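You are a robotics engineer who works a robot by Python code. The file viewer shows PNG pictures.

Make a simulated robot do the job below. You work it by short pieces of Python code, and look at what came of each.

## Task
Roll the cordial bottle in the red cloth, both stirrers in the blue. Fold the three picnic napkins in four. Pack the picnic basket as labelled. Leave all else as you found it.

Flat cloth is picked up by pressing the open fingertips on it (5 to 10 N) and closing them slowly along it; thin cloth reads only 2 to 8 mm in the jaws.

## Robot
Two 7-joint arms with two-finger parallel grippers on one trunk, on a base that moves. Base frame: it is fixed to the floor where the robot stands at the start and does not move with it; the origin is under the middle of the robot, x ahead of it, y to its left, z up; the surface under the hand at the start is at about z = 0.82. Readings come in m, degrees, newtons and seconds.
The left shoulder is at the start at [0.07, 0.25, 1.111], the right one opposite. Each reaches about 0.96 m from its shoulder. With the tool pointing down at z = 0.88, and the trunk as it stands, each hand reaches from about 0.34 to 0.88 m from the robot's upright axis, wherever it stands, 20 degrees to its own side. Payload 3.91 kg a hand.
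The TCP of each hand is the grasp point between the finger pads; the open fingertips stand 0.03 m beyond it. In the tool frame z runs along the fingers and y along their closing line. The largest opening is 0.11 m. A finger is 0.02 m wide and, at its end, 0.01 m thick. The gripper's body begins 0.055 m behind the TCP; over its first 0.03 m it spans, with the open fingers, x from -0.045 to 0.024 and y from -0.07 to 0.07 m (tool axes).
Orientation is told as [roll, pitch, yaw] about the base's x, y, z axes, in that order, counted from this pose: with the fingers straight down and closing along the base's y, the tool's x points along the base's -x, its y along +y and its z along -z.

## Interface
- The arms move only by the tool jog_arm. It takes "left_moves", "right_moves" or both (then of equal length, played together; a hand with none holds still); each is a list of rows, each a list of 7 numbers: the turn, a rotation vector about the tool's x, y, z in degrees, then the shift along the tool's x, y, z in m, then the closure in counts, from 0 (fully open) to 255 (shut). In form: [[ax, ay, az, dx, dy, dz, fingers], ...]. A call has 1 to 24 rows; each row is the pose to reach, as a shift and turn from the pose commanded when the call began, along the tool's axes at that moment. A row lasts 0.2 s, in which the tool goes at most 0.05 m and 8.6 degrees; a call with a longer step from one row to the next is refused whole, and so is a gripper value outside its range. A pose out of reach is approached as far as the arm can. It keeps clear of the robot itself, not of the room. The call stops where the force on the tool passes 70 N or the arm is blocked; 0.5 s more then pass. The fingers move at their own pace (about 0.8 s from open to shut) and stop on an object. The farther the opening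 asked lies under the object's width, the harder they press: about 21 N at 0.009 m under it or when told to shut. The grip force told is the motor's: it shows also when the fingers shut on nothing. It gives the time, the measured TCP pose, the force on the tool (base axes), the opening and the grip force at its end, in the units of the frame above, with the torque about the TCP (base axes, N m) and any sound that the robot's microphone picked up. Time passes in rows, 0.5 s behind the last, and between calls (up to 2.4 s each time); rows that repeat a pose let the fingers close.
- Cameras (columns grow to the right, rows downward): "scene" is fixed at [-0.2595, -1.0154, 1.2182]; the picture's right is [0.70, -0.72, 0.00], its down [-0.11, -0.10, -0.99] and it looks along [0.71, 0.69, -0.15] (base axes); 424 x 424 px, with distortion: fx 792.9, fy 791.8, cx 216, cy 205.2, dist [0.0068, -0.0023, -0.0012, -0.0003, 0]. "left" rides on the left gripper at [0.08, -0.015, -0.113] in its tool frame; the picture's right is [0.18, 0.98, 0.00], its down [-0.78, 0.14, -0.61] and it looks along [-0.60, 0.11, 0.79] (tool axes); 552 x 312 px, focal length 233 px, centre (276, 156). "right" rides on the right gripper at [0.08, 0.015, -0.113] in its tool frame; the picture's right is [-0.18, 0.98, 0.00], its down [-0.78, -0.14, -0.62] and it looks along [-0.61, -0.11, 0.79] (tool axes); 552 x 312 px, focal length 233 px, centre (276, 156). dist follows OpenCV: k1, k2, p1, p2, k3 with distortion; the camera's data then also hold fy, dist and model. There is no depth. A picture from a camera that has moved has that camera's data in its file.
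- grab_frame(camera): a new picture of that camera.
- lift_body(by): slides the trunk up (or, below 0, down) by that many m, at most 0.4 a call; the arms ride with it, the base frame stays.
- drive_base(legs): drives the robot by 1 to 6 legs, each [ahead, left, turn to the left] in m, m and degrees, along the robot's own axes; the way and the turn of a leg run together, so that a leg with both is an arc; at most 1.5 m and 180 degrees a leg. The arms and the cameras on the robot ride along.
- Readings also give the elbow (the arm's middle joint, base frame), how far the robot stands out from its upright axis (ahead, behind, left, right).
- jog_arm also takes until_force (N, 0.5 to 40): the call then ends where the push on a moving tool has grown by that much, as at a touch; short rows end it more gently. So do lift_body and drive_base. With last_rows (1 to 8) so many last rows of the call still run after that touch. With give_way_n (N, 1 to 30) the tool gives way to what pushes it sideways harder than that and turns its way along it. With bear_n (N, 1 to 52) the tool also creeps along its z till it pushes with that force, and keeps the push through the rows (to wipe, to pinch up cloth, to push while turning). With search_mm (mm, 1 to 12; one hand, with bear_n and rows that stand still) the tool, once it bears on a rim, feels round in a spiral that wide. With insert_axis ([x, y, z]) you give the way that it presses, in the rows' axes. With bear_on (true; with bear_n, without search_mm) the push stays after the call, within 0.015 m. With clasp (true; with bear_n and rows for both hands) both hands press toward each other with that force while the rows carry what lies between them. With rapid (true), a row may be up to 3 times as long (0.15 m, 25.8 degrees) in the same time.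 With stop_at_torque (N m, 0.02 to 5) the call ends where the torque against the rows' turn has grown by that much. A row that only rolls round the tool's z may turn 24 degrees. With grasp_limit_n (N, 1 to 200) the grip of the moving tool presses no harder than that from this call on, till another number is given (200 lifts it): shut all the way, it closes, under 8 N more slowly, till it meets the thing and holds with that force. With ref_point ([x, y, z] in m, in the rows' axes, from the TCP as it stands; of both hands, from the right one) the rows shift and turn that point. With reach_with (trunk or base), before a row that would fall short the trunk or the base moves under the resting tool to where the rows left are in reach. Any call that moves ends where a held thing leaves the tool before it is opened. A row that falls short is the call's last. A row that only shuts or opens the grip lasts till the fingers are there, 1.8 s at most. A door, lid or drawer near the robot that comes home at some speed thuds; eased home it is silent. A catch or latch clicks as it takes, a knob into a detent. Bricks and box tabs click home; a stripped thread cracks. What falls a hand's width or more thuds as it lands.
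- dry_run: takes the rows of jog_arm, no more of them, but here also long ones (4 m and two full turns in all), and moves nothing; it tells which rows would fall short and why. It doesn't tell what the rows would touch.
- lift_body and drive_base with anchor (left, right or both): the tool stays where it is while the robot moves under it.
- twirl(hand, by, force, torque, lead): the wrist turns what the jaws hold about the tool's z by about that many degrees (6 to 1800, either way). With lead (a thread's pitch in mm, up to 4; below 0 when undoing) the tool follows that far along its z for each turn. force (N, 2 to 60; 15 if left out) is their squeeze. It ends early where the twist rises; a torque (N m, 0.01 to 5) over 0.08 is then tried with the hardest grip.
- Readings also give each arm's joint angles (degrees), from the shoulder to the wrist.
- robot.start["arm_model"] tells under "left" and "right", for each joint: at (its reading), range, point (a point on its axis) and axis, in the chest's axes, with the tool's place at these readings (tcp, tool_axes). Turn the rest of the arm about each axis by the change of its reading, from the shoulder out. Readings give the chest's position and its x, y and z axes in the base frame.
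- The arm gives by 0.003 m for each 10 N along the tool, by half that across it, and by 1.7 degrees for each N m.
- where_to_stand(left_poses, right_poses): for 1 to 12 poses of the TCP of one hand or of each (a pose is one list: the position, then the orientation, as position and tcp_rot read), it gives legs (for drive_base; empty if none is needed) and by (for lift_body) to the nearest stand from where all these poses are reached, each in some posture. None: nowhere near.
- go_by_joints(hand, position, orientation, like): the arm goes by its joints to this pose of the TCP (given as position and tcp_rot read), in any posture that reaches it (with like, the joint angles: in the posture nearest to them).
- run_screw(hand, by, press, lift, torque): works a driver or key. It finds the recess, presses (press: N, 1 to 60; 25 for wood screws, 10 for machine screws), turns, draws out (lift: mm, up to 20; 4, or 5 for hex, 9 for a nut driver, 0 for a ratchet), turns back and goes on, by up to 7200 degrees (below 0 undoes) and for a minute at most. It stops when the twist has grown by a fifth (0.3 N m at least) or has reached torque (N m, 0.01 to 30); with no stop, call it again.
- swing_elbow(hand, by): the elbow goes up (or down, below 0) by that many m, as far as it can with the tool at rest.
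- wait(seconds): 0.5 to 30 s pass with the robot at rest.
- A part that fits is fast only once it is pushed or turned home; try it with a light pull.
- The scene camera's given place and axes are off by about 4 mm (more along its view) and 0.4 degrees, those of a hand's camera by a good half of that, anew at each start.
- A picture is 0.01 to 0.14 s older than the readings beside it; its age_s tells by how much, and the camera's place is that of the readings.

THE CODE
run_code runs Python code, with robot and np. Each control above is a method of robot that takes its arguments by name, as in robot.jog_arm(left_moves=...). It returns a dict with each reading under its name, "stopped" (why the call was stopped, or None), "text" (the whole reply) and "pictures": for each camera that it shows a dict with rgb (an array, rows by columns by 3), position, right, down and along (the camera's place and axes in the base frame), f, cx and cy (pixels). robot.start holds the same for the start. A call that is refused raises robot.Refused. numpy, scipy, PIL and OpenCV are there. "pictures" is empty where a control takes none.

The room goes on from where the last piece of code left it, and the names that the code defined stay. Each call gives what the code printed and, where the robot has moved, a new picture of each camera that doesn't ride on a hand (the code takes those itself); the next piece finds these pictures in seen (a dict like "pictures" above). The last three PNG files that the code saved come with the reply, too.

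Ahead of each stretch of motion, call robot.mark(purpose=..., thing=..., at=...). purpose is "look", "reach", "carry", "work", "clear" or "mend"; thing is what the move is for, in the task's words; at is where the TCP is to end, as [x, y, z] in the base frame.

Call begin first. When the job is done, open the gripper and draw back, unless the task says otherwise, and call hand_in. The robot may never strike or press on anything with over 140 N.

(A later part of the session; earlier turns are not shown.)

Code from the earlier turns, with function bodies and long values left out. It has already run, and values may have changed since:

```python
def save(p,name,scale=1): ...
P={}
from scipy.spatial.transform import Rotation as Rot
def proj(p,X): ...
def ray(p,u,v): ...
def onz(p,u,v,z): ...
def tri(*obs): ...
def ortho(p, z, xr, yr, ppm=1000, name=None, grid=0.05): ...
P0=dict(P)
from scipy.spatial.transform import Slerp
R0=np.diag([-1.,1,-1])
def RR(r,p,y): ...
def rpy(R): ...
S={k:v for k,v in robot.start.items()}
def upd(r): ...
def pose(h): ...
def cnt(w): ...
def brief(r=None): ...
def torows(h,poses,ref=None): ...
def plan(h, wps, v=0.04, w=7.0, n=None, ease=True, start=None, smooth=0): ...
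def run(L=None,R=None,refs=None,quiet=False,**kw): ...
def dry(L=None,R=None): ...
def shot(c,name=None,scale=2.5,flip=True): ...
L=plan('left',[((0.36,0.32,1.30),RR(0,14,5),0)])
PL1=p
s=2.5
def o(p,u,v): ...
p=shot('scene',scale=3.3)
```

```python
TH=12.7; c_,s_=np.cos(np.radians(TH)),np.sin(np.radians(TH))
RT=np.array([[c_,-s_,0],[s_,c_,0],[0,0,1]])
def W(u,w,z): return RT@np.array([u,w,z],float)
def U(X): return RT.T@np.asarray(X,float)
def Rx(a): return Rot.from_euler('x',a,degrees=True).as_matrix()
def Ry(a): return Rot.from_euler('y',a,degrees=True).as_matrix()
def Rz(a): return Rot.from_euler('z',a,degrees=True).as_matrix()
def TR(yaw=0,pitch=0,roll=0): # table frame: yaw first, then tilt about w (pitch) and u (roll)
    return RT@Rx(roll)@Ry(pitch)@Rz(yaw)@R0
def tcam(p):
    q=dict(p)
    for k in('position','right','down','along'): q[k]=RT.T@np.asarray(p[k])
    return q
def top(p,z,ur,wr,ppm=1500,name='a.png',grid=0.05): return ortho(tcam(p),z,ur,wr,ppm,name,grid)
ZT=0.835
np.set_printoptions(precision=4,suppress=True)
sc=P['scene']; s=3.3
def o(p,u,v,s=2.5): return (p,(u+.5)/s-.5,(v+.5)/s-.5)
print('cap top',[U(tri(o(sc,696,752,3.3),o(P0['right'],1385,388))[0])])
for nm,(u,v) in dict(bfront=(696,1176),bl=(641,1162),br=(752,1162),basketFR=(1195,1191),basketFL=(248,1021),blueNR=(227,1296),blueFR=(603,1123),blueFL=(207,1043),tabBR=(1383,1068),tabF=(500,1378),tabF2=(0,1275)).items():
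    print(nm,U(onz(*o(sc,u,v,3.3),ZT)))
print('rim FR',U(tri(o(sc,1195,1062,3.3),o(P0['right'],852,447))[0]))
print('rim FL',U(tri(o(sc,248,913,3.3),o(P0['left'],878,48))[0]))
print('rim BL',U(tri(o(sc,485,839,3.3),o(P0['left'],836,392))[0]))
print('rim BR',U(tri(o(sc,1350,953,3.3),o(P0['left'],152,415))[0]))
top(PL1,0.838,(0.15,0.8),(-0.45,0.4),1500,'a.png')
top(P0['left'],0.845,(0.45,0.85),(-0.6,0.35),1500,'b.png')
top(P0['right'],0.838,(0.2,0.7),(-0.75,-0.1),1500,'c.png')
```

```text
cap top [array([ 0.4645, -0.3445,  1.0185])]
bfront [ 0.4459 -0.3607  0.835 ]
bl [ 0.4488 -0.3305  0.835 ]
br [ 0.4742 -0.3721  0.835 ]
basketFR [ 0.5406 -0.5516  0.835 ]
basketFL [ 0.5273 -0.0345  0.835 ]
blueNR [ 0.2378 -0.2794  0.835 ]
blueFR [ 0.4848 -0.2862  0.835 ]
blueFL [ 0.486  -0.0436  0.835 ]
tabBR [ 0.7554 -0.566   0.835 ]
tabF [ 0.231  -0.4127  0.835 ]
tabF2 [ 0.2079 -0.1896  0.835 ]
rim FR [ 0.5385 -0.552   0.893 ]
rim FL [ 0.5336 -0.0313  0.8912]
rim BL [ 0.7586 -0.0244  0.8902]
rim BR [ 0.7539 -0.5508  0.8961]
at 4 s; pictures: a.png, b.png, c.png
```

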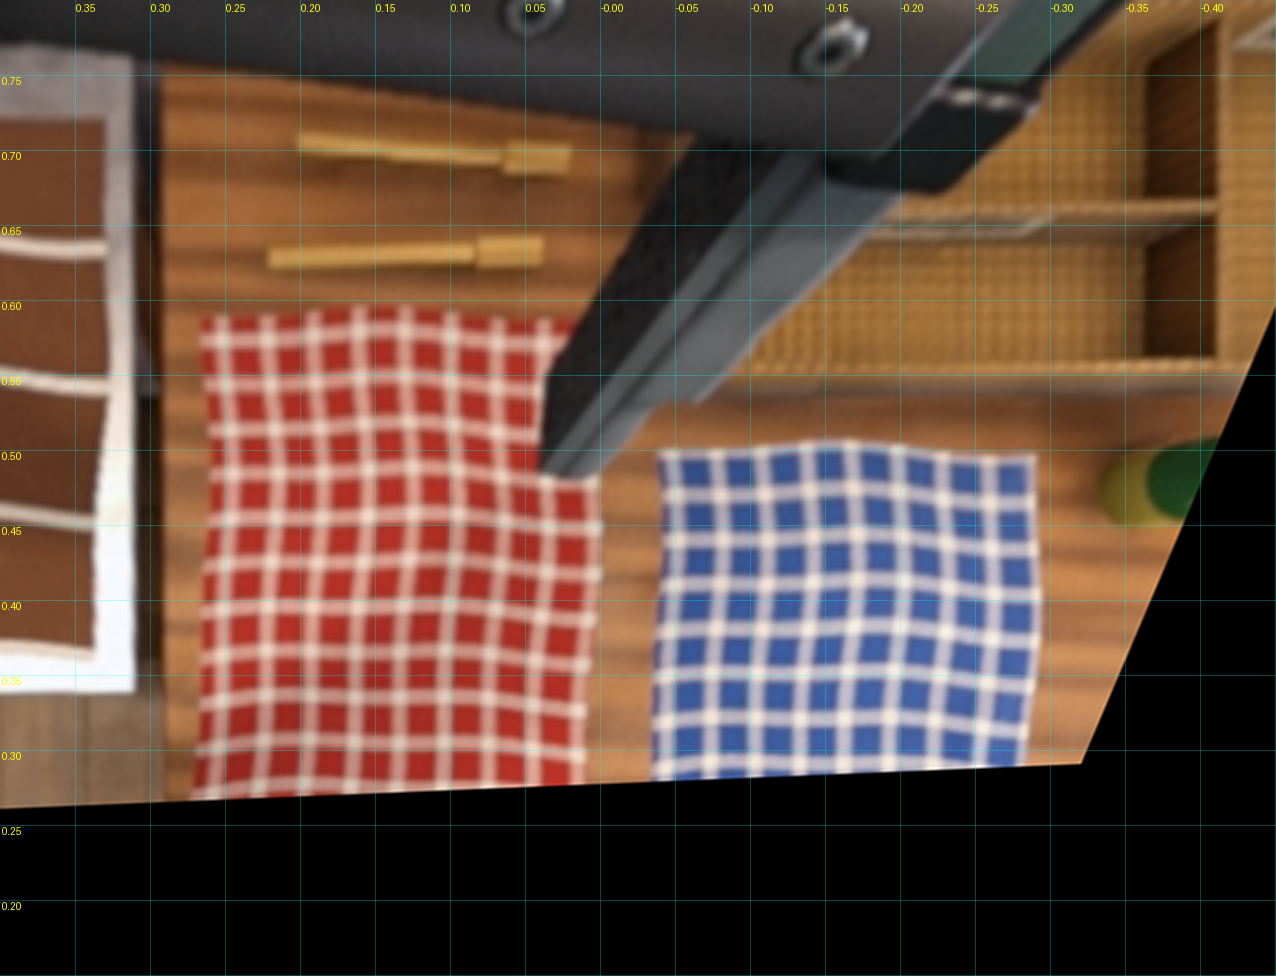

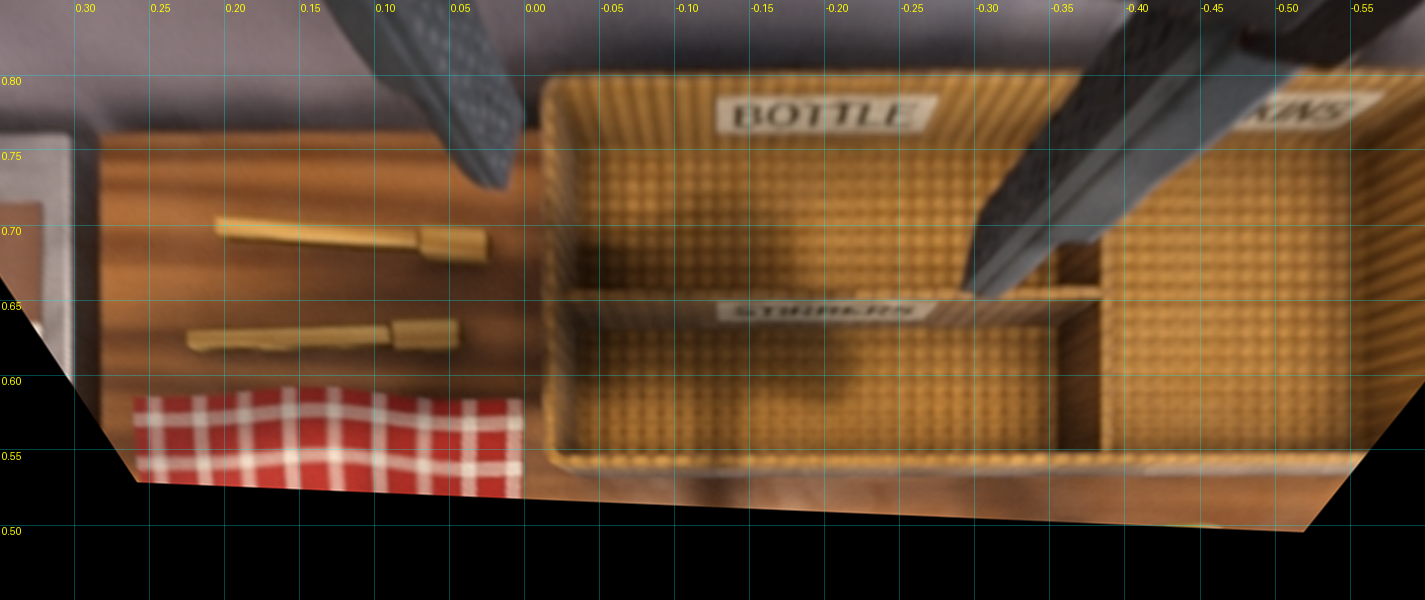

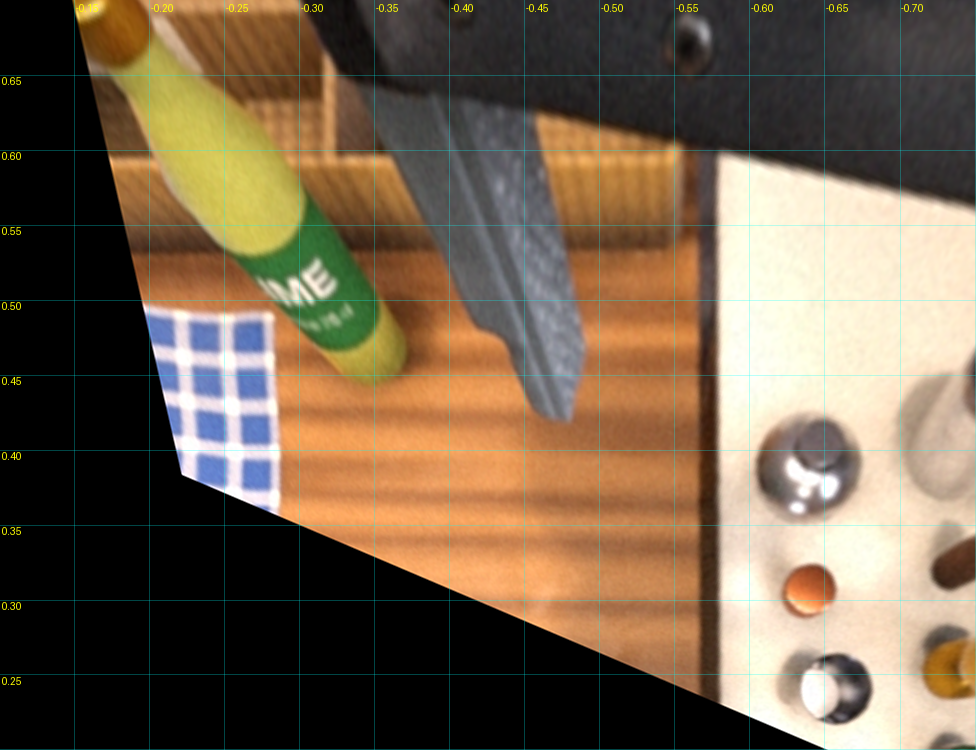

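```python
from scipy.optimize import least_squares
AM=robot.start['arm_model']
def fk(h,q,full=False):
    m=AM[h]; R=np.eye(3); t=np.zeros(3); pts=[];axs=[]
    for i in range(7):
        a=np.array(m['axis'][i]);a=a/np.linalg.norm(a); pt=np.array(m['point'][i])
        pts.append(R@pt+t); axs.append(R@a)
        th=np.radians(q[i]-m['at'][i]); K=np.array([[0,-a[2],a[1]],[a[2],0,-a[0]],[-a[1],a[0],0]])
        Ri=np.eye(3)+np.sin(th)*K+(1-np.cos(th))*K@K
        t=R@(pt-Ri@pt)+t; R=R@Ri
    p=R@np.array(m['tcp'])+t; Rt=R@np.array(m['tool_axes']).T
    return (p,Rt,np.array(pts),np.array(axs)) if full else (p,Rt)
def chest(): return np.array(S['chest position']),np.array(S['chest axes']).T
def ik(h,p,R,q0,ch=None,iters=60):
    cp,cR=ch or chest(); p=cR.T@(p-cp); R=cR.T@R
    rg=np.array(AM[h]['range']); q=np.array(q0,float); mid=rg.mean(1); half=(rg[:,1]-rg[:,0])/2
    for it in range(iters):
        pp,Rt,pts,axs=fk(h,q,True)
        e=np.r_[p-pp,0.3*Rot.from_matrix(R@Rt.T).as_rotvec()]
        J=np.vstack([np.cross(axs,pp-pts).T,0.3*axs.T])
        Jp=J.T@np.linalg.inv(J@J.T+1e-4*np.eye(6))
        x=(q-mid)/half; g=-x**7*0.15*(it<iters-8)
        dq=Jp@e+(np.eye(7)-Jp@J)@g
        m=np.abs(dq).max(); dq*=min(1,0.3/m) if m>0 else 1
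        q=np.clip(q+np.degrees(dq),rg[:,0],rg[:,1])
    pp,Rt,pts,_=fk(h,q,True)
    return q,np.linalg.norm(p-pp),np.degrees(Rot.from_matrix(R@Rt.T).magnitude()),U(cR@pts[3]+cp)
def chain(h,wps,ch=None,q0=None,start=None,sub=4):
    q=np.array(S[h+'_joint angles']) if q0 is None else q0
    cp,cR=ch or chest(); a,b=fk(h,q); cur=(cR@a+cp,cR@b)
    rg=np.array(AM[h]['range'])
    for nm,p,R in wps:
        sl=Slerp([0,1],Rot.from_matrix([cur[1],R]))
        for t in np.linspace(0,1,sub+1)[1:]:
            q,ep,er,el=ik(h,cur[0]+(p-cur[0])*t,sl(t).as_matrix(),q,ch,25)
        cur=(p,R)
        print('%-12s'%nm,np.round(q).astype(int),'err %.3f %.1f'%(ep,er),'margin %.0f'%np.minimum(q-rg[:,0],rg[:,1]-q).min(),'elb',np.round(el,2))
    return q
for h in('left','right'):
    a,b=fk(h,S[h+'_joint angles']);cp,cR=chest();print(cR@a+cp,rpy(cR@b))
for zc in(1.11,1.25):
    ch=(W(-0.17,0,zc),RT); print('chest z',zc)
    chain('left',[('stir',W(0.66,0.11,0.867),TR(90)),('place',W(0.31,-0.16,0.867),TR(90)),('flap',W(0.25,0.22,0.867),TR(90)),('over',W(0.40,0.22,0.89),TR(90)),('roll a',W(0.38,0.12,0.87),TR(90,-35)),('roll b',W(0.42,0.12,0.88),TR(90,45)),('roll a',W(0.54,0.12,0.87),TR(90,-35)),('roll b',W(0.60,0.12,0.88),TR(90,45)),('blue a',W(0.3,-0.16,0.87),TR(90,-35)),('blue b',W(0.48,-0.16,0.88),TR(90,45))],ch)
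    chain('right',[('bottle',W(0.466,-0.346,0.91),TR(-90,0,65)),('place',W(0.36,0.11,0.875),TR(-90,0,-25)),('flap',W(0.25,0.05,0.867),TR(-90)),('over',W(0.40,0.05,0.89),TR(-90)),('blue a',W(0.3,-0.16,0.87),TR(-90,-35)),('blue b',W(0.48,-0.16,0.88),TR(-90,45))],ch)
    chain('right',[('bottle',W(0.466,-0.346,0.91),TR(90,0,65)),('place',W(0.36,0.11,0.875),TR(90,0,-25)),('flap',W(0.25,0.05,0.867),TR(90)),('over',W(0.40,0.05,0.89),TR(90)),('blue a',W(0.3,-0.16,0.87),TR(90,-35)),('blue b',W(0.48,-0.16,0.88),TR(90,45))],ch)
print(U(TR(90,0,65)),U(TR(90,-35)))
```

```text
[0.355  0.3228 1.3018] [-0.1101 13.815   4.6592]
[ 0.4077 -0.4971  1.0985] [-0.1539 -0.0311 -0.0308]
chest z 1.11
stir         [  88   -2 -105   17  -76   83  -71] err 0.010 0.5 margin 15 elb [0.29 0.22 1.09]
place        [  92   -4 -101   87  -87   80    1] err 0.000 0.0 margin 19 elb [0.29 0.2  1.12]
flap         [  93   55 -103  131  -96   81  -14] err 0.000 0.0 margin 13 elb [0.14 0.57 1.12]
over         [ 93  45 -99 104 -89  83 -31] err 0.000 0.0 margin 32 elb [0.19 0.52 1.12]
roll a       [  89   37 -104  123 -134   78    3] err 0.000 0.0 margin 21 elb [0.23 0.48 1.1 ]
roll b       [  93   17 -112   63  -47  106  -47] err 0.000 0.0 margin 9 elb [0.28 0.35 1.12]
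roll a       [  93   29 -107   94 -124   63  -13] err 0.000 0.0 margin 40 elb [0.25 0.43 1.12]
roll b       [ 87   0 -97  20 -68 113 -67] err 0.052 14.1 margin 2 elb [0.3  0.23 1.09]
blue a       [  99   -9 -110  103 -118   82   28] err 0.000 0.0 margin 14 elb [0.28 0.17 1.17]
blue b       [ 85 -16 -94  19 -58 111 -44] err 0.066 10.6 margin 4 elb [0.27 0.12 1.07]
bottle       [-66 122  53  76 164 -68  72] err 0.106 18.4 margin 0 elb [ 0.11 -0.58  1.19]
place        [-66 147  66  98 103 -85 172] err 0.317 27.9 margin 0 elb [ 0.21 -0.45  1.25]
flap         [-66 147  66 119  95 -64 172] err 0.178 11.1 margin 0 elb [ 0.21 -0.45  1.25]
over         [-66 147  65  97 105 -66 169] err 0.214 23.9 margin 0 elb [ 0.21 -0.45  1.25]
blue a       [-66 139  64 139  45 -83 172] err 0.123 28.5 margin 0 elb [ 0.18 -0.5   1.23]
blue b       [ -66  147   48   59  146 -102  118] err 0.210 23.4 margin 0 elb [ 0.22 -0.45  1.24]
bottle       [ -66  122   53   76  164  -68 -108] err 0.106 18.4 margin 0 elb [ 0.11 -0.58  1.19]
place        [-66 147  68  97 104 -87   5] err 0.321 39.7 margin 0 elb [ 0.21 -0.45  1.25]
flap         [-66 147  67 118  95 -63  13] err 0.177 23.9 margin 0 elb [ 0.21 -0.45  1.25]
over         [-66 147  66  97 105 -66 -11] err 0.214 23.8 margin 0 elb [ 0.21 -0.45  1.25]
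blue a       [-64 147  44 137  44 -64  29] err 0.000 0.0 margin 0 elb [ 0.21 -0.45  1.25]
blue b       [ -66  147   48   59  146 -102  -62] err 0.210 23.4 margin 0 elb [ 0.22 -0.45  1.24]
chest z 1.25
stir         [  78   -1 -107   19  -77   73  -70] err 0.034 1.1 margin 17 elb [0.29 0.22 1.16]
place        [  75   -5 -103   80 -103   77   -2] err 0.000 0.0 margin 18 elb [0.28 0.2  1.15]
flap         [  72   52 -103  123 -114   74  -15] err 0.000 0.0 margin 21 elb [0.14 0.56 1.17]
over         [  75   43  -95   99 -103   77  -33] err 0.000 0.0 margin 38 elb [0.19 0.51 1.17]
roll a       [  72   35 -106  114 -151   73    5] err 0.000 0.0 margin 13 elb [0.22 0.47 1.14]
roll b       [  77   13 -107   51  -60  103  -53] err 0.000 0.0 margin 12 elb [0.28 0.32 1.16]
roll a       [  78   26 -107   85 -137   56   -9] err 0.000 0.0 margin 27 elb [0.26 0.41 1.17]
roll b       [ 77   0 -93  19 -76 113 -69] err 0.100 6.4 margin 2 elb [0.29 0.24 1.16]
blue a       [  79   -9 -115   94 -136   82   27] err 0.000 0.0 margin 14 elb [0.28 0.17 1.17]
blue b       [ 73 -23 -89   2 -75 111 -57] err 0.095 6.9 margin 0 elb [0.24 0.08 1.15]
bottle       [-66 125  49  74 164 -62  59] err 0.227 31.8 margin 0 elb [ 0.12 -0.57  1.34]
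place        [-66 147  58 100  94 -76 172] err 0.386 26.8 margin 0 elb [ 0.22 -0.45  1.38]
flap         [-66 147  60 119  78 -63 172] err 0.287 21.7 margin 0 elb [ 0.22 -0.45  1.38]
over         [-66 147  54  98  97 -52 172] err 0.286 28.1 margin 0 elb [ 0.22 -0.45  1.38]
blue a       [-66 146  58 137  30 -94 172] err 0.279 45.2 margin 0 elb [ 0.21 -0.46  1.38]
blue b       [-66 147  40  59 149 -89 113] err 0.292 31.0 margin 0 elb [ 0.22 -0.45  1.38]
bottle       [ -66  125   49   74  164  -62 -121] err 0.227 31.8 margin 0 elb [ 0.12 -0.57  1.34]
place        [-66 147  59  99  96 -75  12] err 0.384 45.7 margin 0 elb [ 0.22 -0.45  1.38]
flap         [-66 147  54 118  78 -52  23] err 0.262 32.1 margin 0 elb [ 0.22 -0.45  1.38]
over         [-66 147  55  98  97 -52  -5] err 0.286 30.3 margin 0 elb [ 0.22 -0.45  1.38]
blue a       [-66 147  32 130  22 -64  47] err 0.137 16.0 margin 0 elb [ 0.21 -0.46  1.38]
blue b       [-66 147  40  59 149 -89 -67] err 0.292 31.0 margin 0 elb [ 0.22 -0.45  1.38]
[[-0.     -1.     -0.    ]
 [-0.4226  0.      0.9063]
 [-0.9063  0.     -0.4226]] [[-0.     -0.8192  0.5736]
 [-1.      0.     -0.    ]
 [-0.     -0.5736 -0.8192]]
at 4 s; pictures: none, as the robot has not moved
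```

```python
ch=(W(-0.13,0,1.11),RT)
rng=np.random.default_rng(0)
def sols(h,p,R,ch=None,n=40):
    rg=np.array(AM[h]['range']); out=[]
    for i in range(n):
        q,ep,er,el=ik(h,p,R,rng.uniform(rg[:,0],rg[:,1]),ch,70)
        if ep<1e-3 and er<0.5 and not any(np.abs(q-x).max()<25 for x in out):
            out.append(q); print(np.round(q).astype(int),'margin %.0f'%np.minimum(q-rg[:,0],rg[:,1]-q).min(),'elb',np.round(el,2))
    return out
print('flap'); a=sols('right',W(0.25,0.05,0.867),TR(-90),ch)
print('bottle'); b=sols('right',W(0.466,-0.346,0.91),TR(-90,0,65),ch)
print('bottle fwd'); b=sols('right',W(0.466,-0.346,0.91),RT@Rz(-45)@Rx(65)@Rz(-90)@R0,ch)
```

```text
flap
[ 84  12 -93 117 -97  89  15] margin 26 elb [ 0.33 -0.31  1.07]
[ 119    0 -124  117  -74   49   12] margin 23 elb [ 0.29 -0.23  1.3 ]
[  93   11 -101  117   88  -79 -164] margin 8 elb [ 0.33 -0.3   1.13]
[ 138  -17 -139  117  140  -26  168] margin 4 elb [ 0.2  -0.12  1.38]
bottle
[ 38  53 -28  82 123 -86 104] margin 29 elb [ 0.1  -0.56  0.93]
[ 40  55 -32  82 -54  84 -77] margin 31 elb [ 0.1  -0.57  0.94]
[  84   65 -100   82  -22   68  -97] margin 47 elb [ 0.12 -0.6   1.09]
[ 109    2  138   82  -97 -109   22] margin 6 elb [ 0.32 -0.27  1.23]
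[ -61  131   19   82   19   68 -126] margin 5 elb [ 0.18 -0.54  1.23]
[ -58  142    4   82 -145  -73   43] margin 5 elb [ 0.21 -0.49  1.26]
[ 110    3  140   82   81  108 -158] margin 7 elb [ 0.32 -0.28  1.23]
[ 57  63 -60  82 141 -75  94] margin 23 elb [ 0.1  -0.6   1.01]
bottle fwd
[ -45  124    7  109 -111  -25   25] margin 21 elb [ 0.11 -0.58  1.26]
[ 17  19  20 109  67 -87 139] margin 28 elb [ 0.07 -0.39  0.76]
[ 110  -10  133  109  123  100 -146] margin 13 elb [ 0.31 -0.19  1.24]
[ -55  110   28  109   26   13 -120] margin 11 elb [ 0.06 -0.62  1.18]
[  94   78 -114  109  -35   14  -65] margin 33 elb [ 0.04 -0.64  1.11]
[  13   32   11  109 -105   73  -36] margin 35 elb [ 0.03 -0.47  0.79]
[112  -9 135 109 -59 -98  32] margin 12 elb [ 0.31 -0.2   1.25]
[ 40  77 -52 109 -67  23 -41] margin 35 elb [ 0.02 -0.63  1.04]
[ 38  76 -50 109 112 -24 140] margin 32 elb [ 0.02 -0.63  1.03]
[ 70  79 -87 109 128 -17 129] margin 35 elb [ 0.03 -0.64  1.08]
[ 16  65 -18 109  97 -38 147] margin 25 elb [ 0.   -0.61  0.95]
[ 69  79 -85 109 -53  17 -51] margin 35 elb [ 0.03 -0.64  1.08]
at 4 s; pictures: none, as the robot has not moved
```

```python
def BR(phi,tilt): return RT@Rz(phi)@Ry(-tilt)@R0
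for phi in (35,50):
    Rb=BR(phi,65); pb=W(0.466,-0.346,0.917)
    pre=pb-0.10*Rb[:,2]
    q,ep,er,el=ik('right',pre,Rb,[80,75,-90,109,128,-30,-51],ch)
    print(phi,np.round(q),ep,er,el)
    chain('right',[('bottle',pb-0.01*Rb[:,2],Rb),('lift',pb+[0,0,0.06],BR(phi+10,50)),('mid',W(0.40,-0.1,0.98),BR(80,10)),('place',W(0.38,0.11,0.875),BR(90,-25)),('flap',W(0.25,0.05,0.867),TR(90)),('over',W(0.40,0.05,0.91),TR(90,40)),('blue a',W(0.26,-0.25,0.87),TR(90))],ch,q0=q)
chain('left',[('stir',W(0.66,0.11,0.867),TR(90)),('place',W(0.31,-0.16,0.867),TR(90)),('flap',W(0.25,0.22,0.867),TR(90)),('over',W(0.40,0.22,0.91),TR(90,40)),('roll a',W(0.35,0.12,0.87),TR(0,25)),('roll b',W(0.60,0.12,0.92),TR(0,25)),('blue a',W(0.3,-0.16,0.87),TR(90,-35)),('blue b',W(0.48,-0.16,0.88),TR(90,45))],ch)
```

```text
35 [ 75.  95. -88. 122. 110. -15. -28.] 2.9575151529732525e-14 9.510658478466109e-12 [-0.0787 -0.6483  1.1163]
bottle       [ 67  81 -82 116  80 -13   0] err 0.000 0.0 margin 28 elb [ 0.01 -0.64  1.08]
lift         [ 74  77 -73 111 100 -43 -18] err 0.000 0.0 margin 33 elb [ 0.04 -0.63  1.09]
mid          [ 93  38 -86 110  96 -85  -8] err 0.000 0.0 margin 30 elb [ 0.26 -0.48  1.13]
place        [  98  -10 -110   77  101  -96   -6] err 0.000 0.0 margin 13 elb [ 0.32 -0.16  1.16]
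flap         [  95   11 -103  117   89  -77   16] err 0.000 0.0 margin 27 elb [ 0.33 -0.3   1.14]
over         [  89    6  -97   68  127 -101  -26] err 0.000 0.0 margin 14 elb [ 0.34 -0.27  1.1 ]
blue a       [  92   63 -102  136   83  -82  -17] err 0.000 0.0 margin 8 elb [ 0.14 -0.6   1.11]
50 [ 74.  91. -85. 110. 146. -32. -70.] 1.2412670766236366e-16 1.29328590852814e-14 [-0.0524 -0.6485  1.1101]
bottle       [ 54  79 -66 107 131 -26 -57] err 0.000 0.0 margin 33 elb [ 0.02 -0.64  1.06]
lift         [ 61  73 -57 103 113 -56 -40] err 0.000 0.0 margin 41 elb [ 0.06 -0.63  1.06]
mid          [ 91  38 -82 110  95 -87  -7] err 0.000 0.0 margin 28 elb [ 0.27 -0.48  1.12]
place        [  98  -10 -110   77  101  -96   -6] err 0.000 0.0 margin 13 elb [ 0.32 -0.16  1.16]
flap         [  95   11 -103  117   89  -77   16] err 0.000 0.0 margin 27 elb [ 0.33 -0.3   1.14]
over         [  89    6  -97   68  127 -101  -26] err 0.000 0.0 margin 14 elb [ 0.34 -0.27  1.1 ]
blue a       [  92   63 -102  136   83  -82  -17] err 0.000 0.0 margin 8 elb [ 0.14 -0.6   1.11]
stir         [  91    7 -106   39  -77   81  -59] err 0.000 0.0 margin 30 elb [0.34 0.28 1.11]
place        [  93   -4 -101   93  -88   79    7] err 0.000 0.0 margin 19 elb [0.33 0.2  1.13]
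flap         [  93   57 -104  137  -97   81   -9] err 0.000 0.0 margin 7 elb [0.17 0.58 1.12]
over         [  99   36 -112   86  -52  102  -43] err 0.000 0.0 margin 13 elb [0.27 0.47 1.16]
roll a       [  92   33 -103  102  -67   88 -114] err 0.000 0.0 margin 27 elb [0.28 0.45 1.12]
roll b       [  92    3 -105   29  -65  107 -154] err 0.000 0.0 margin 8 elb [0.34 0.26 1.12]
blue a       [  98  -11 -108  107 -119   86   33] err 0.000 0.0 margin 12 elb [0.32 0.16 1.16]
blue b       [ 83 -23 -99   2 -58 115 -51] err 0.079 11.2 margin 0 elb [0.29 0.08 1.06]
at 4 s; pictures: none, as the robot has not moved
```

```python
robot.mark(purpose='reach',thing='cordial bottle and stirrers',at=list(W(0.28,-0.5,1.097)))
r=upd(robot.drive_base(legs=[[-0.13,-0.014,12.7]])); brief(r); print(r['text'])
print(U(S['chest position']),U(S['left_position']),U(S['right_position']))
PL2=shot('left'); PR2=shot('right')
```

```text
t 5.6 stopped: None
  left [0.1535, 0.3653, 1.3001] [0.0, 13.9, 17.6] F [0.2, -0.1, 0.0] T [0.02, -0.01, 0.0] open 0.1099 ff 0.0 j [169.4, 50.8, -132.0, 103.9, -31.2, 115.4, -129.3] elb [-0.1191, 0.5379, 1.368]
  right [0.3875, -0.423, 1.0966] [-0.1, 0.1, 12.8] F [0.3, -0.2, 0.0] T [0.04, 0.04, 0.0] open 0.1099 ff 0.0 j [11.1, 110.2, 2.5, 113.5, 113.8, -94.5, 23.0] elb [0.076, -0.6229, 1.2512]
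clock: 5.6
left_position: [0.1535, 0.3653, 1.3001]
left_tcp_rot: [0.0, 13.9, 17.6]
left_contact_force: [0.2, -0.1, 0.0]
left_torque: [0.02, -0.01, 0.0]
left_opening: 0.1099
left_finger_force: 0.0
left_joint angles: [169.4, 50.8, -132.0, 103.9, -31.2, 115.4, -129.3]
left_elbow: [-0.1191, 0.5379, 1.368]
right_position: [0.3875, -0.423, 1.0966]
right_tcp_rot: [-0.1, 0.1, 12.8]
right_contact_force: [0.3, -0.2, 0.0]
right_torque: [0.04, 0.04, 0.0]
right_opening: 0.1099
right_finger_force: 0.0
right_joint angles: [11.1, 110.2, 2.5, 113.5, 113.8, -94.5, 23.0]
right_elbow: [0.076, -0.6229, 1.2512]
trunk travel left (down, up): [-0.546, 0.394]
robot x, y, heading: [-0.1253, -0.0306, 12.9]
stands out: [0.47, 0.29, 0.64, 0.71]
chest position: [-0.1225, -0.028, 1.1102]
chest axes: [[0.9747, 0.2235, -0.0023], [-0.2234, 0.9747, 0.0005], [0.0023, 0.0, 1.0]]
[-0.1257 -0.0004  1.1102] [0.2301 0.3226 1.3001] [ 0.285  -0.4978  1.0966]
at 6 s; pictures: scene, left.png, right.png
```

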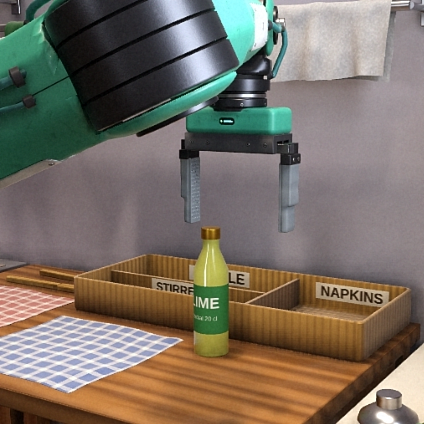

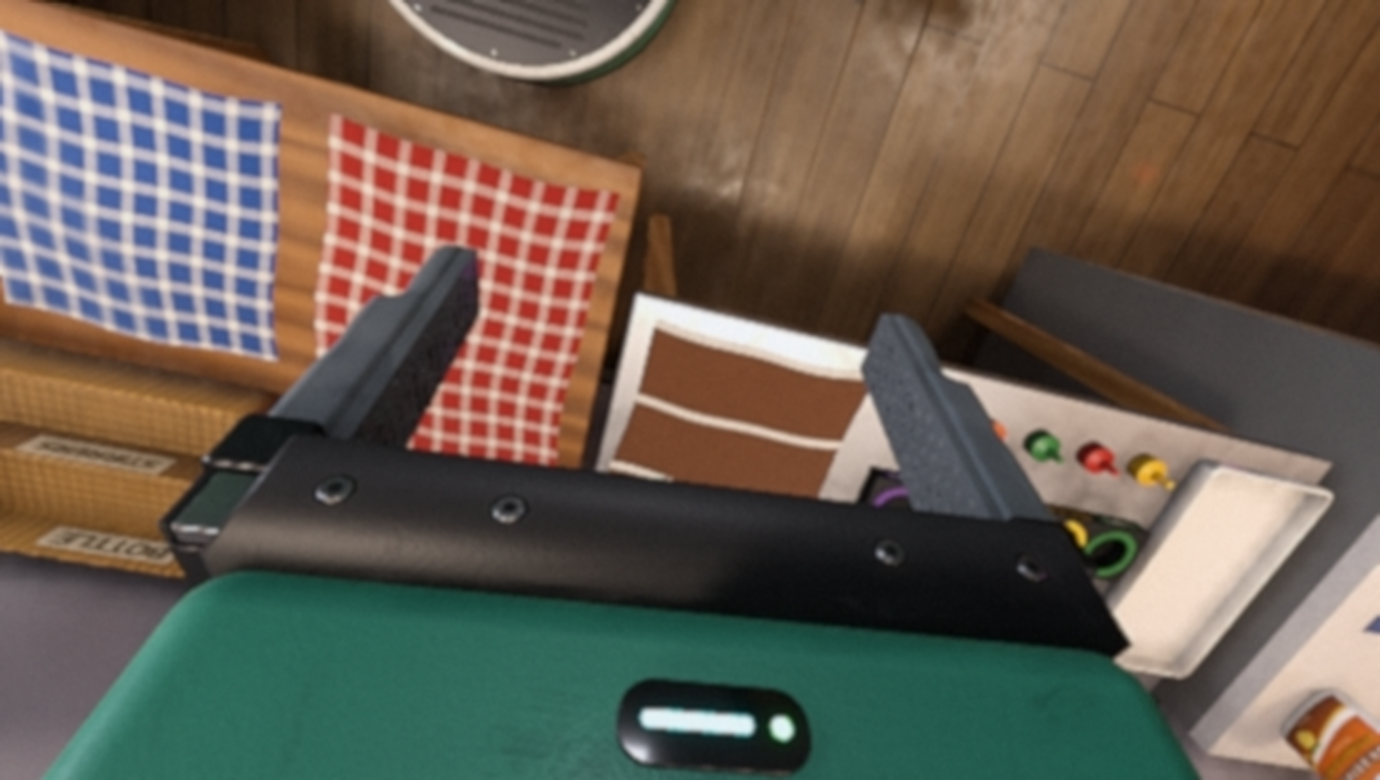

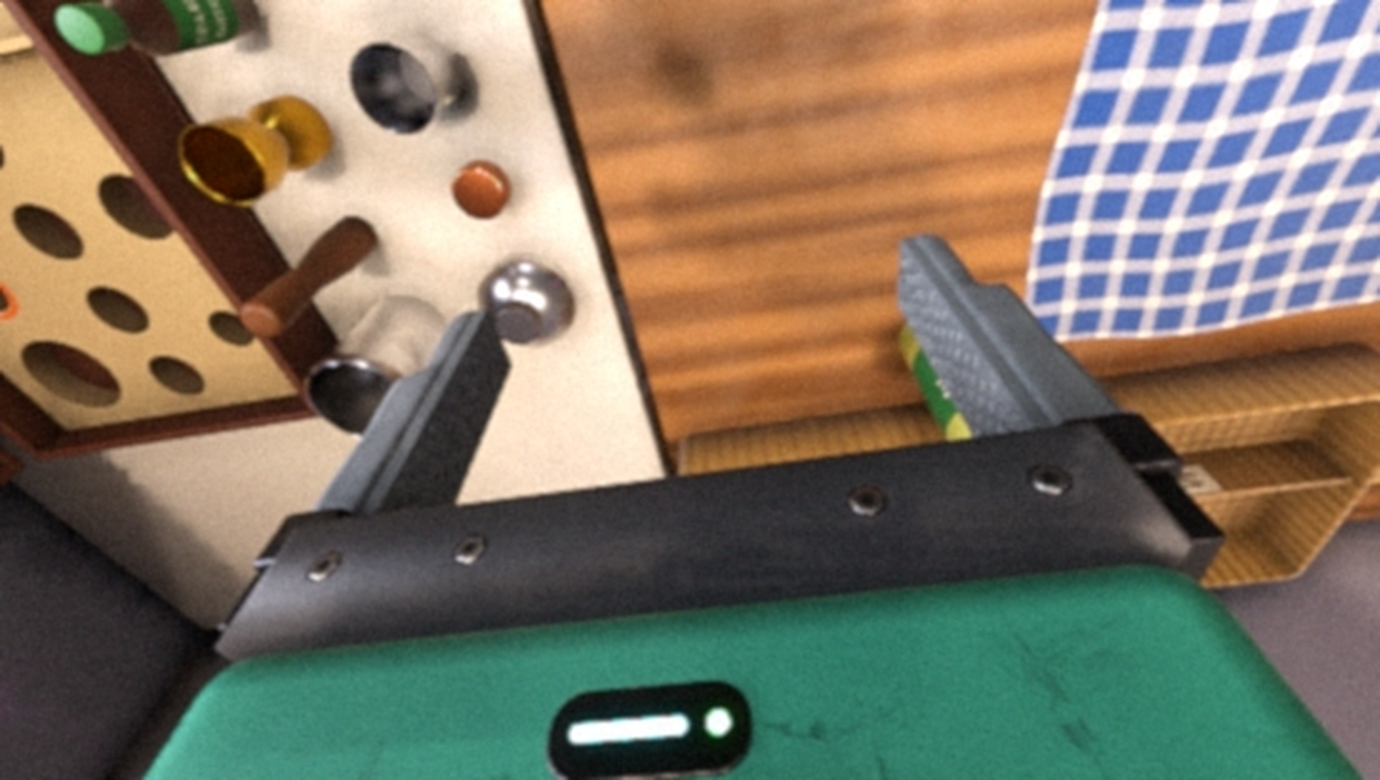

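```python
top(PL2,0.838,(0.15,0.65),(-0.35,0.35),1800,'a.png')
top(PR2,0.838,(0.15,0.65),(-0.65,0.05),1800,'b.png')
L=plan('left',[(W(0.50,0.17,1.0),TR(70),None),(W(0.64,0.115,0.93),TR(90),cnt(0.10))],smooth=2)
print(len(L)); dry(L)
Rb=BR(45,65); pb=W(0.466,-0.346,0.917)
Rr=plan('right',[(pb-0.11*Rb[:,2],Rb,0)]); dry(R=Rr)
```

```text
17
every row is in reach
every row is in reach
at 6 s; pictures: scene, a.png, b.png
```

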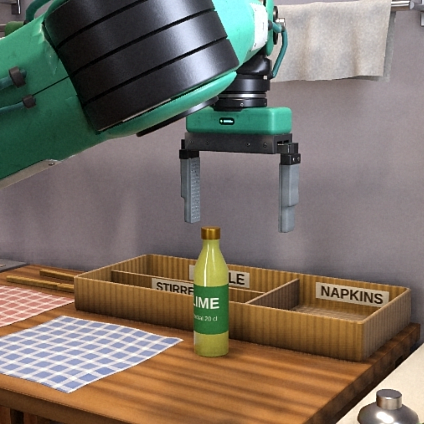

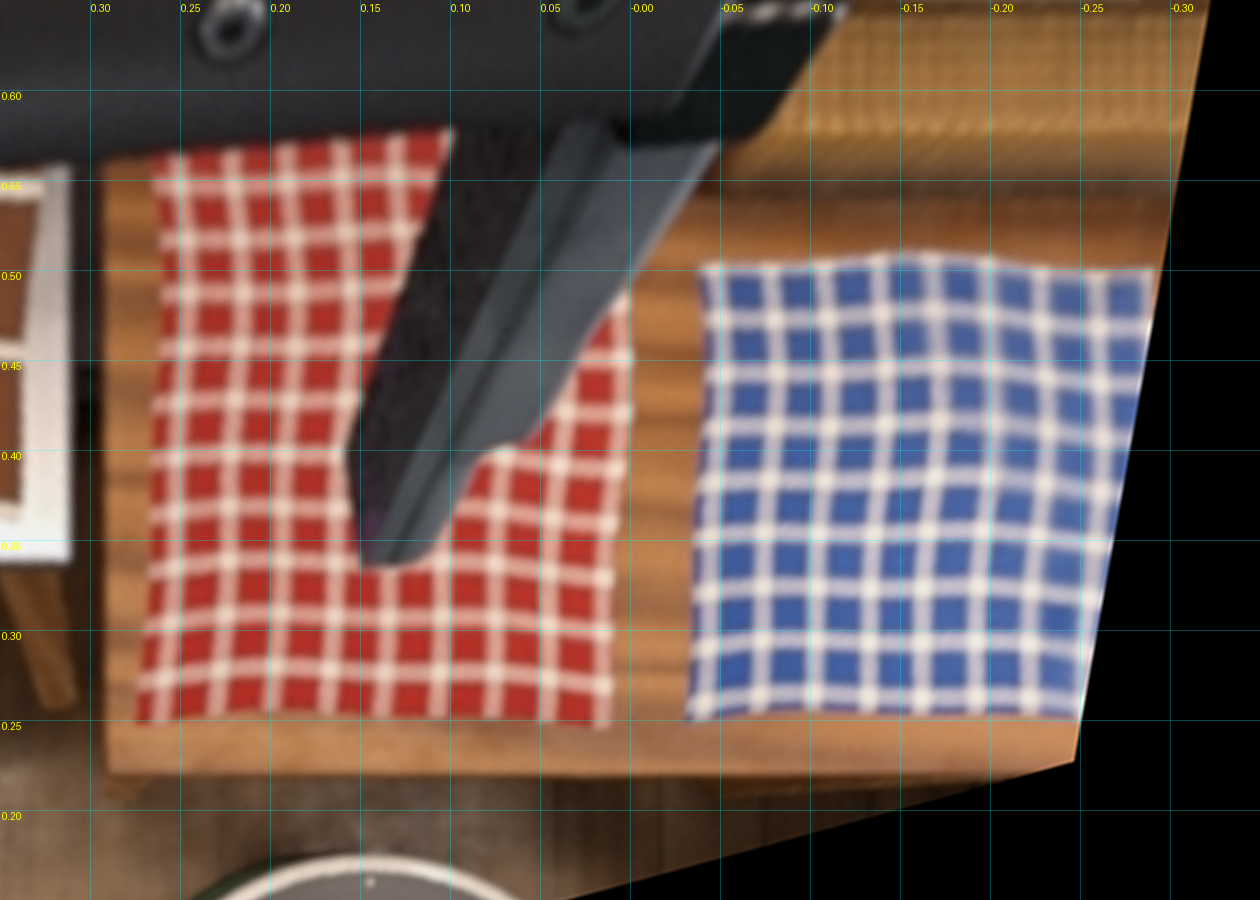

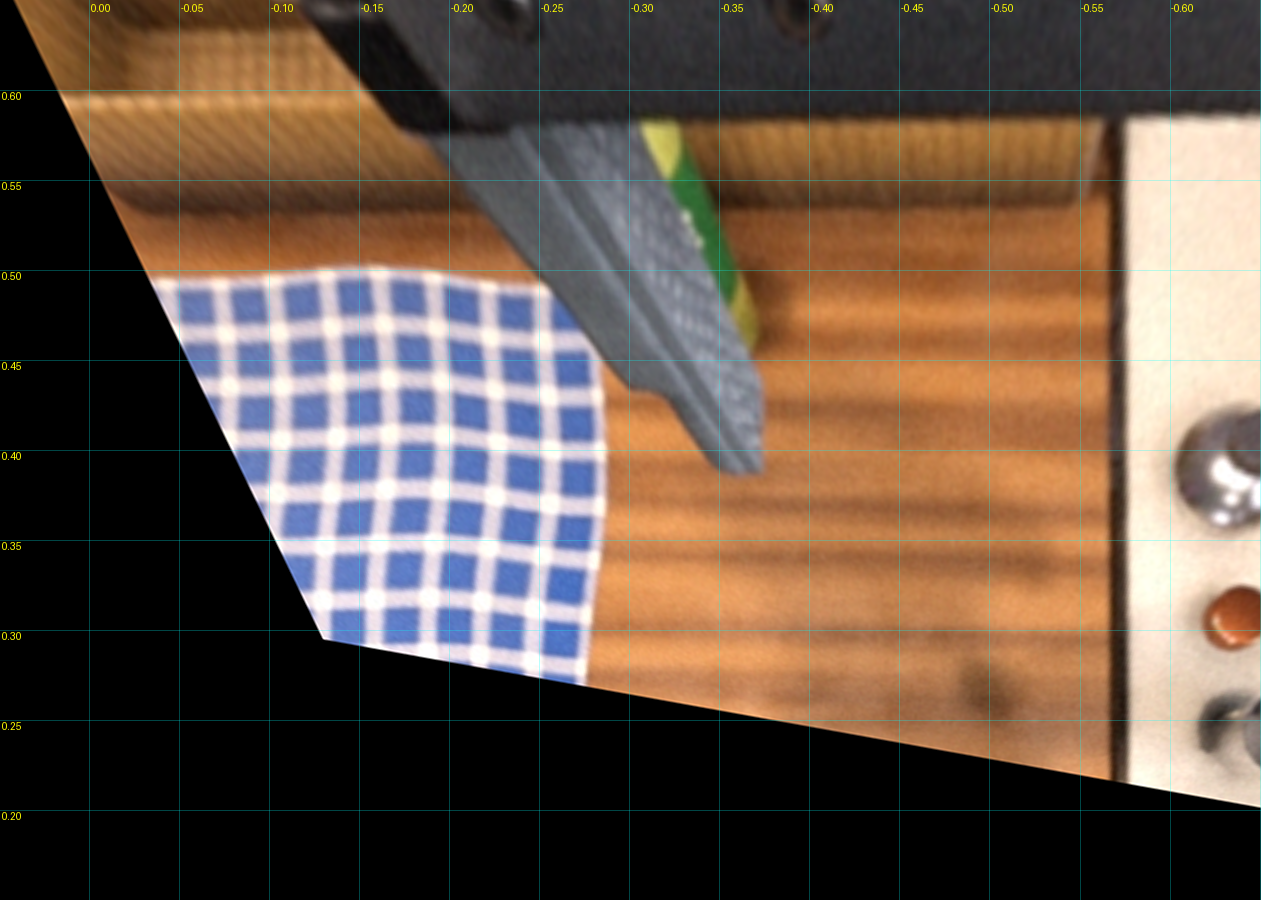

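```python
robot.mark(purpose='reach',thing='both stirrers',at=list(W(0.66,0.115,0.867)))
run(L)
PL3=shot('left')
print(U(S['left_position']))
top(PL3,0.847,(0.5,0.8),(-0.05,0.35),3000,'a.png',0.02)
```

```text
t 9.5 stopped: None
  left [0.5988, 0.2526, 0.9307] [0.0, -0.1, 102.9] F [-0.3, 0.0, -0.2] T [0.0, -0.06, 0.0] open 0.099 ff 0.0 j [105.0, 10.0, -123.7, 52.7, -58.8, 75.8, -55.6] elb [0.2521, 0.3689, 1.2029]
  right [0.387, -0.4232, 1.097] [-0.1, 0.0, 12.8] F [0.0, 0.0, 0.0] T [0.0, 0.01, 0.0] open 0.1099 ff 0.1 j [11.9, 110.1, 2.1, 113.9, 113.7, -94.7, 23.2] elb [0.0741, -0.6241, 1.251]
[0.6397 0.1148 0.9307]
at 10 s; pictures: scene, left.png, a.png
```

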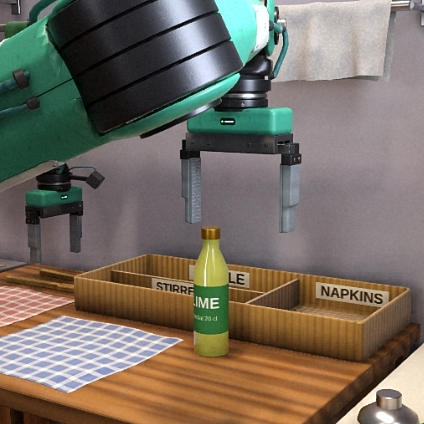

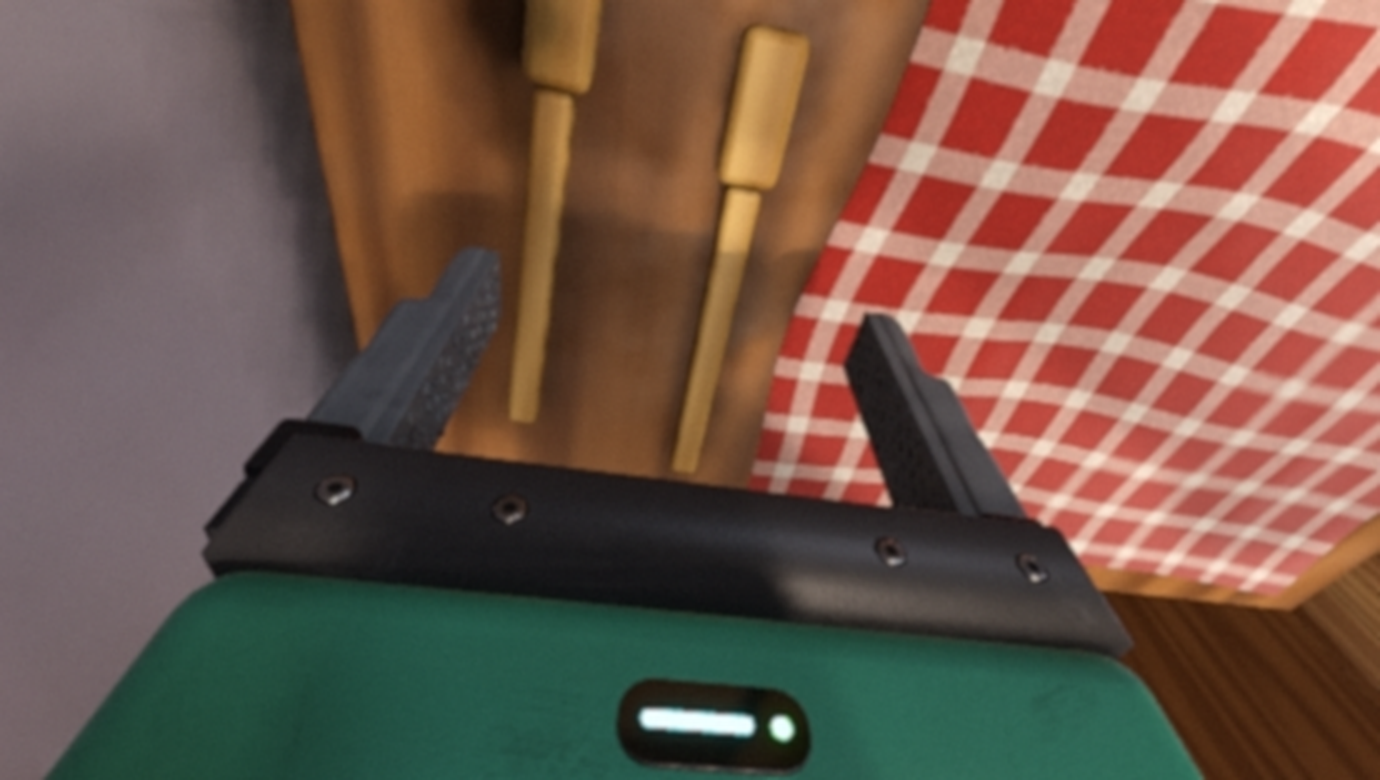

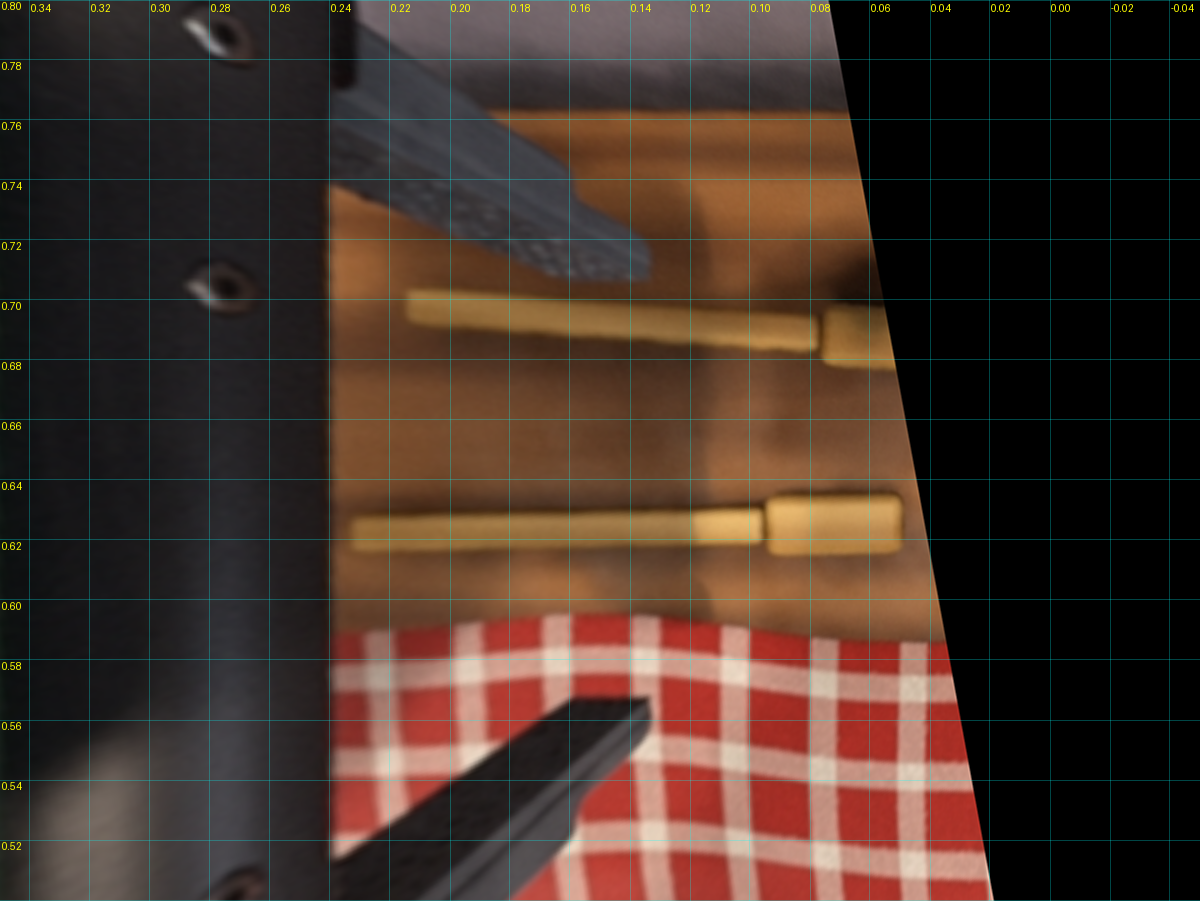

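```python
L=plan('left',[(W(0.659,0.125,0.905),TR(90),cnt(0.096)),(W(0.659,0.125,0.876),TR(90),None)],v=0.02)
run(L,quiet=True)
L=plan('left',[(W(0.659,0.125,0.852),TR(90),None)],v=0.003,ease=False)
r=run(L,until_force=3); print(U(S['left_position'])); print(r['text'][-300:])
p=shot('left')
```

```text
t 12.9 stopped: stopped in row 4 (left hand): the force on the tool changed by as much as was asked; the commanded pose now lies on the row's line, as far along as the tool got
  left [0.6154, 0.2678, 0.8722] [-0.1, 0.2, 102.4] F [-0.4, 0.2, 0.4] T [0.08, -0.06, 0.04] open 0.096 ff 0.1 j [98.3, 8.3, -123.5, 45.4, -60.5, 73.5, -60.1] elb [0.264, 0.36, 1.158]
  right [0.3875, -0.4235, 1.0968] [-0.1, 0.1, 12.8] F [0.0, 0.1, 0.1] T [-0.02, 0.0, 0.0] open 0.1099 ff 0.1 j [11.8, 110.1, 2.2, 113.8, 113.7, -94.7, 23.2] elb [0.0741, -0.6241, 1.251]
[0.6592 0.126  0.8722]
0.71]
chest position: [-0.1207, -0.0289, 1.1108]
chest axes: [[0.9747, 0.2234, -0.0036], [-0.2234, 0.9747, 0.0015], [0.0038, -0.0006, 1.0]]
stopped in row 4 (left hand): the force on the tool changed by as much as was asked; the commanded pose now lies on the row's line, as far along as the tool got
at 13 s; pictures: scene, left.png
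```

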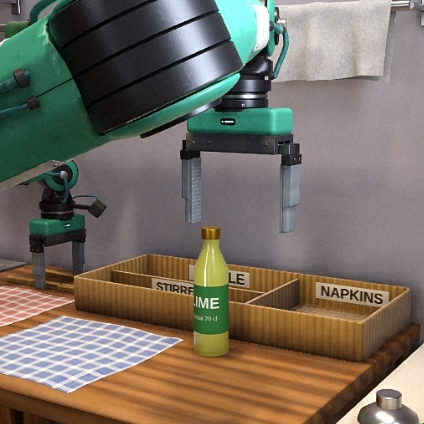

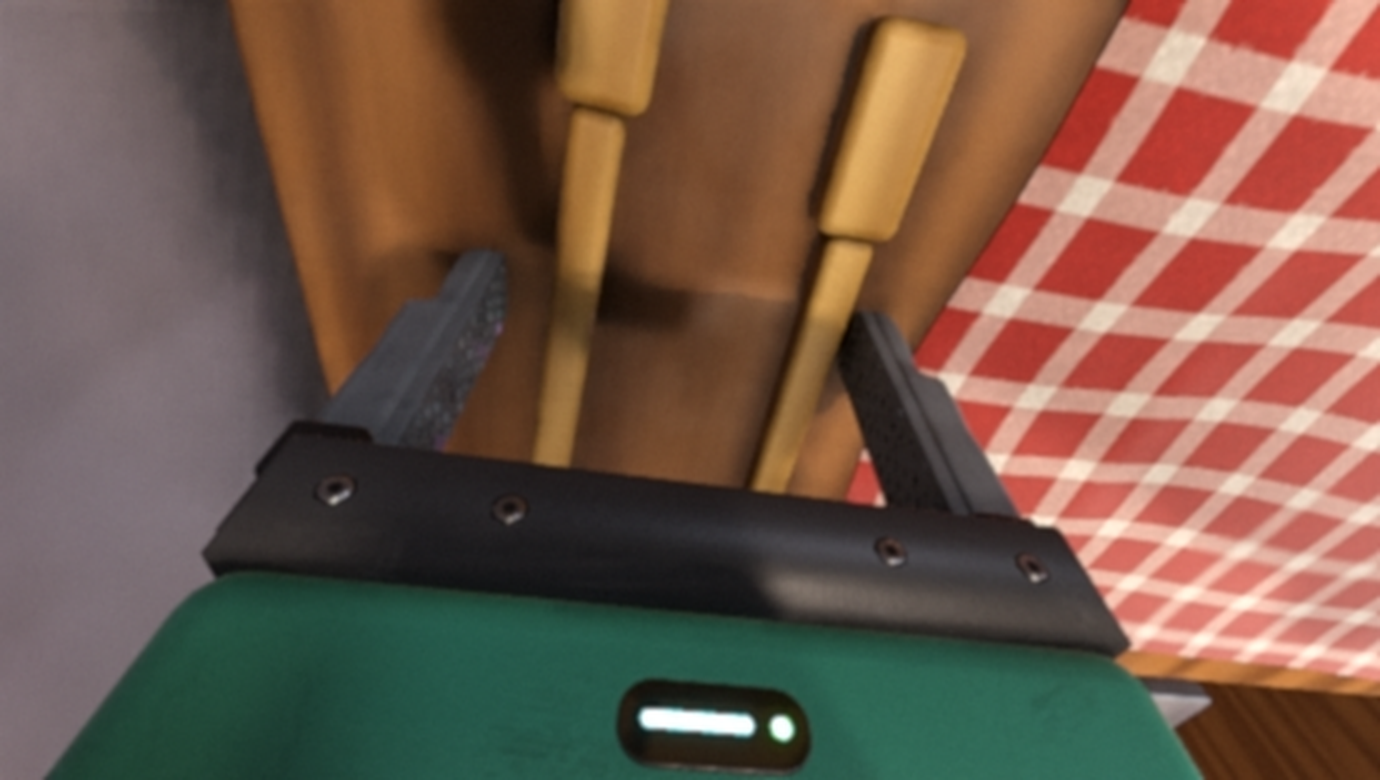

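```python
p0=W(0.659,0.126,0.8735)
L=[(p0,TR(90),cnt(w)) for w in (0.085,0.072,0.058,0.045,0.034,0.025,0.016,0.008,0.008)]
r=run(L,grasp_limit_n=15)
p=shot('left')
```

```text
t 26.3 stopped: None
  left [0.6152, 0.2673, 0.8741] [0.0, -0.4, 102.8] F [0.0, -0.2, -0.2] T [0.02, -0.03, 0.01] open 0.0284 ff 11.9 j [98.5, 8.1, -123.6, 45.3, -60.7, 74.1, -59.6] elb [0.264, 0.3581, 1.159]
  right [0.3875, -0.4235, 1.0967] [-0.1, 0.1, 12.8] F [0.0, 0.2, -0.1] T [-0.02, 0.0, 0.0] open 0.1099 ff 0.1 j [11.8, 110.1, 2.1, 113.9, 113.7, -94.7, 23.2] elb [0.0741, -0.6241, 1.251]
at 26 s; pictures: scene, left.png
```

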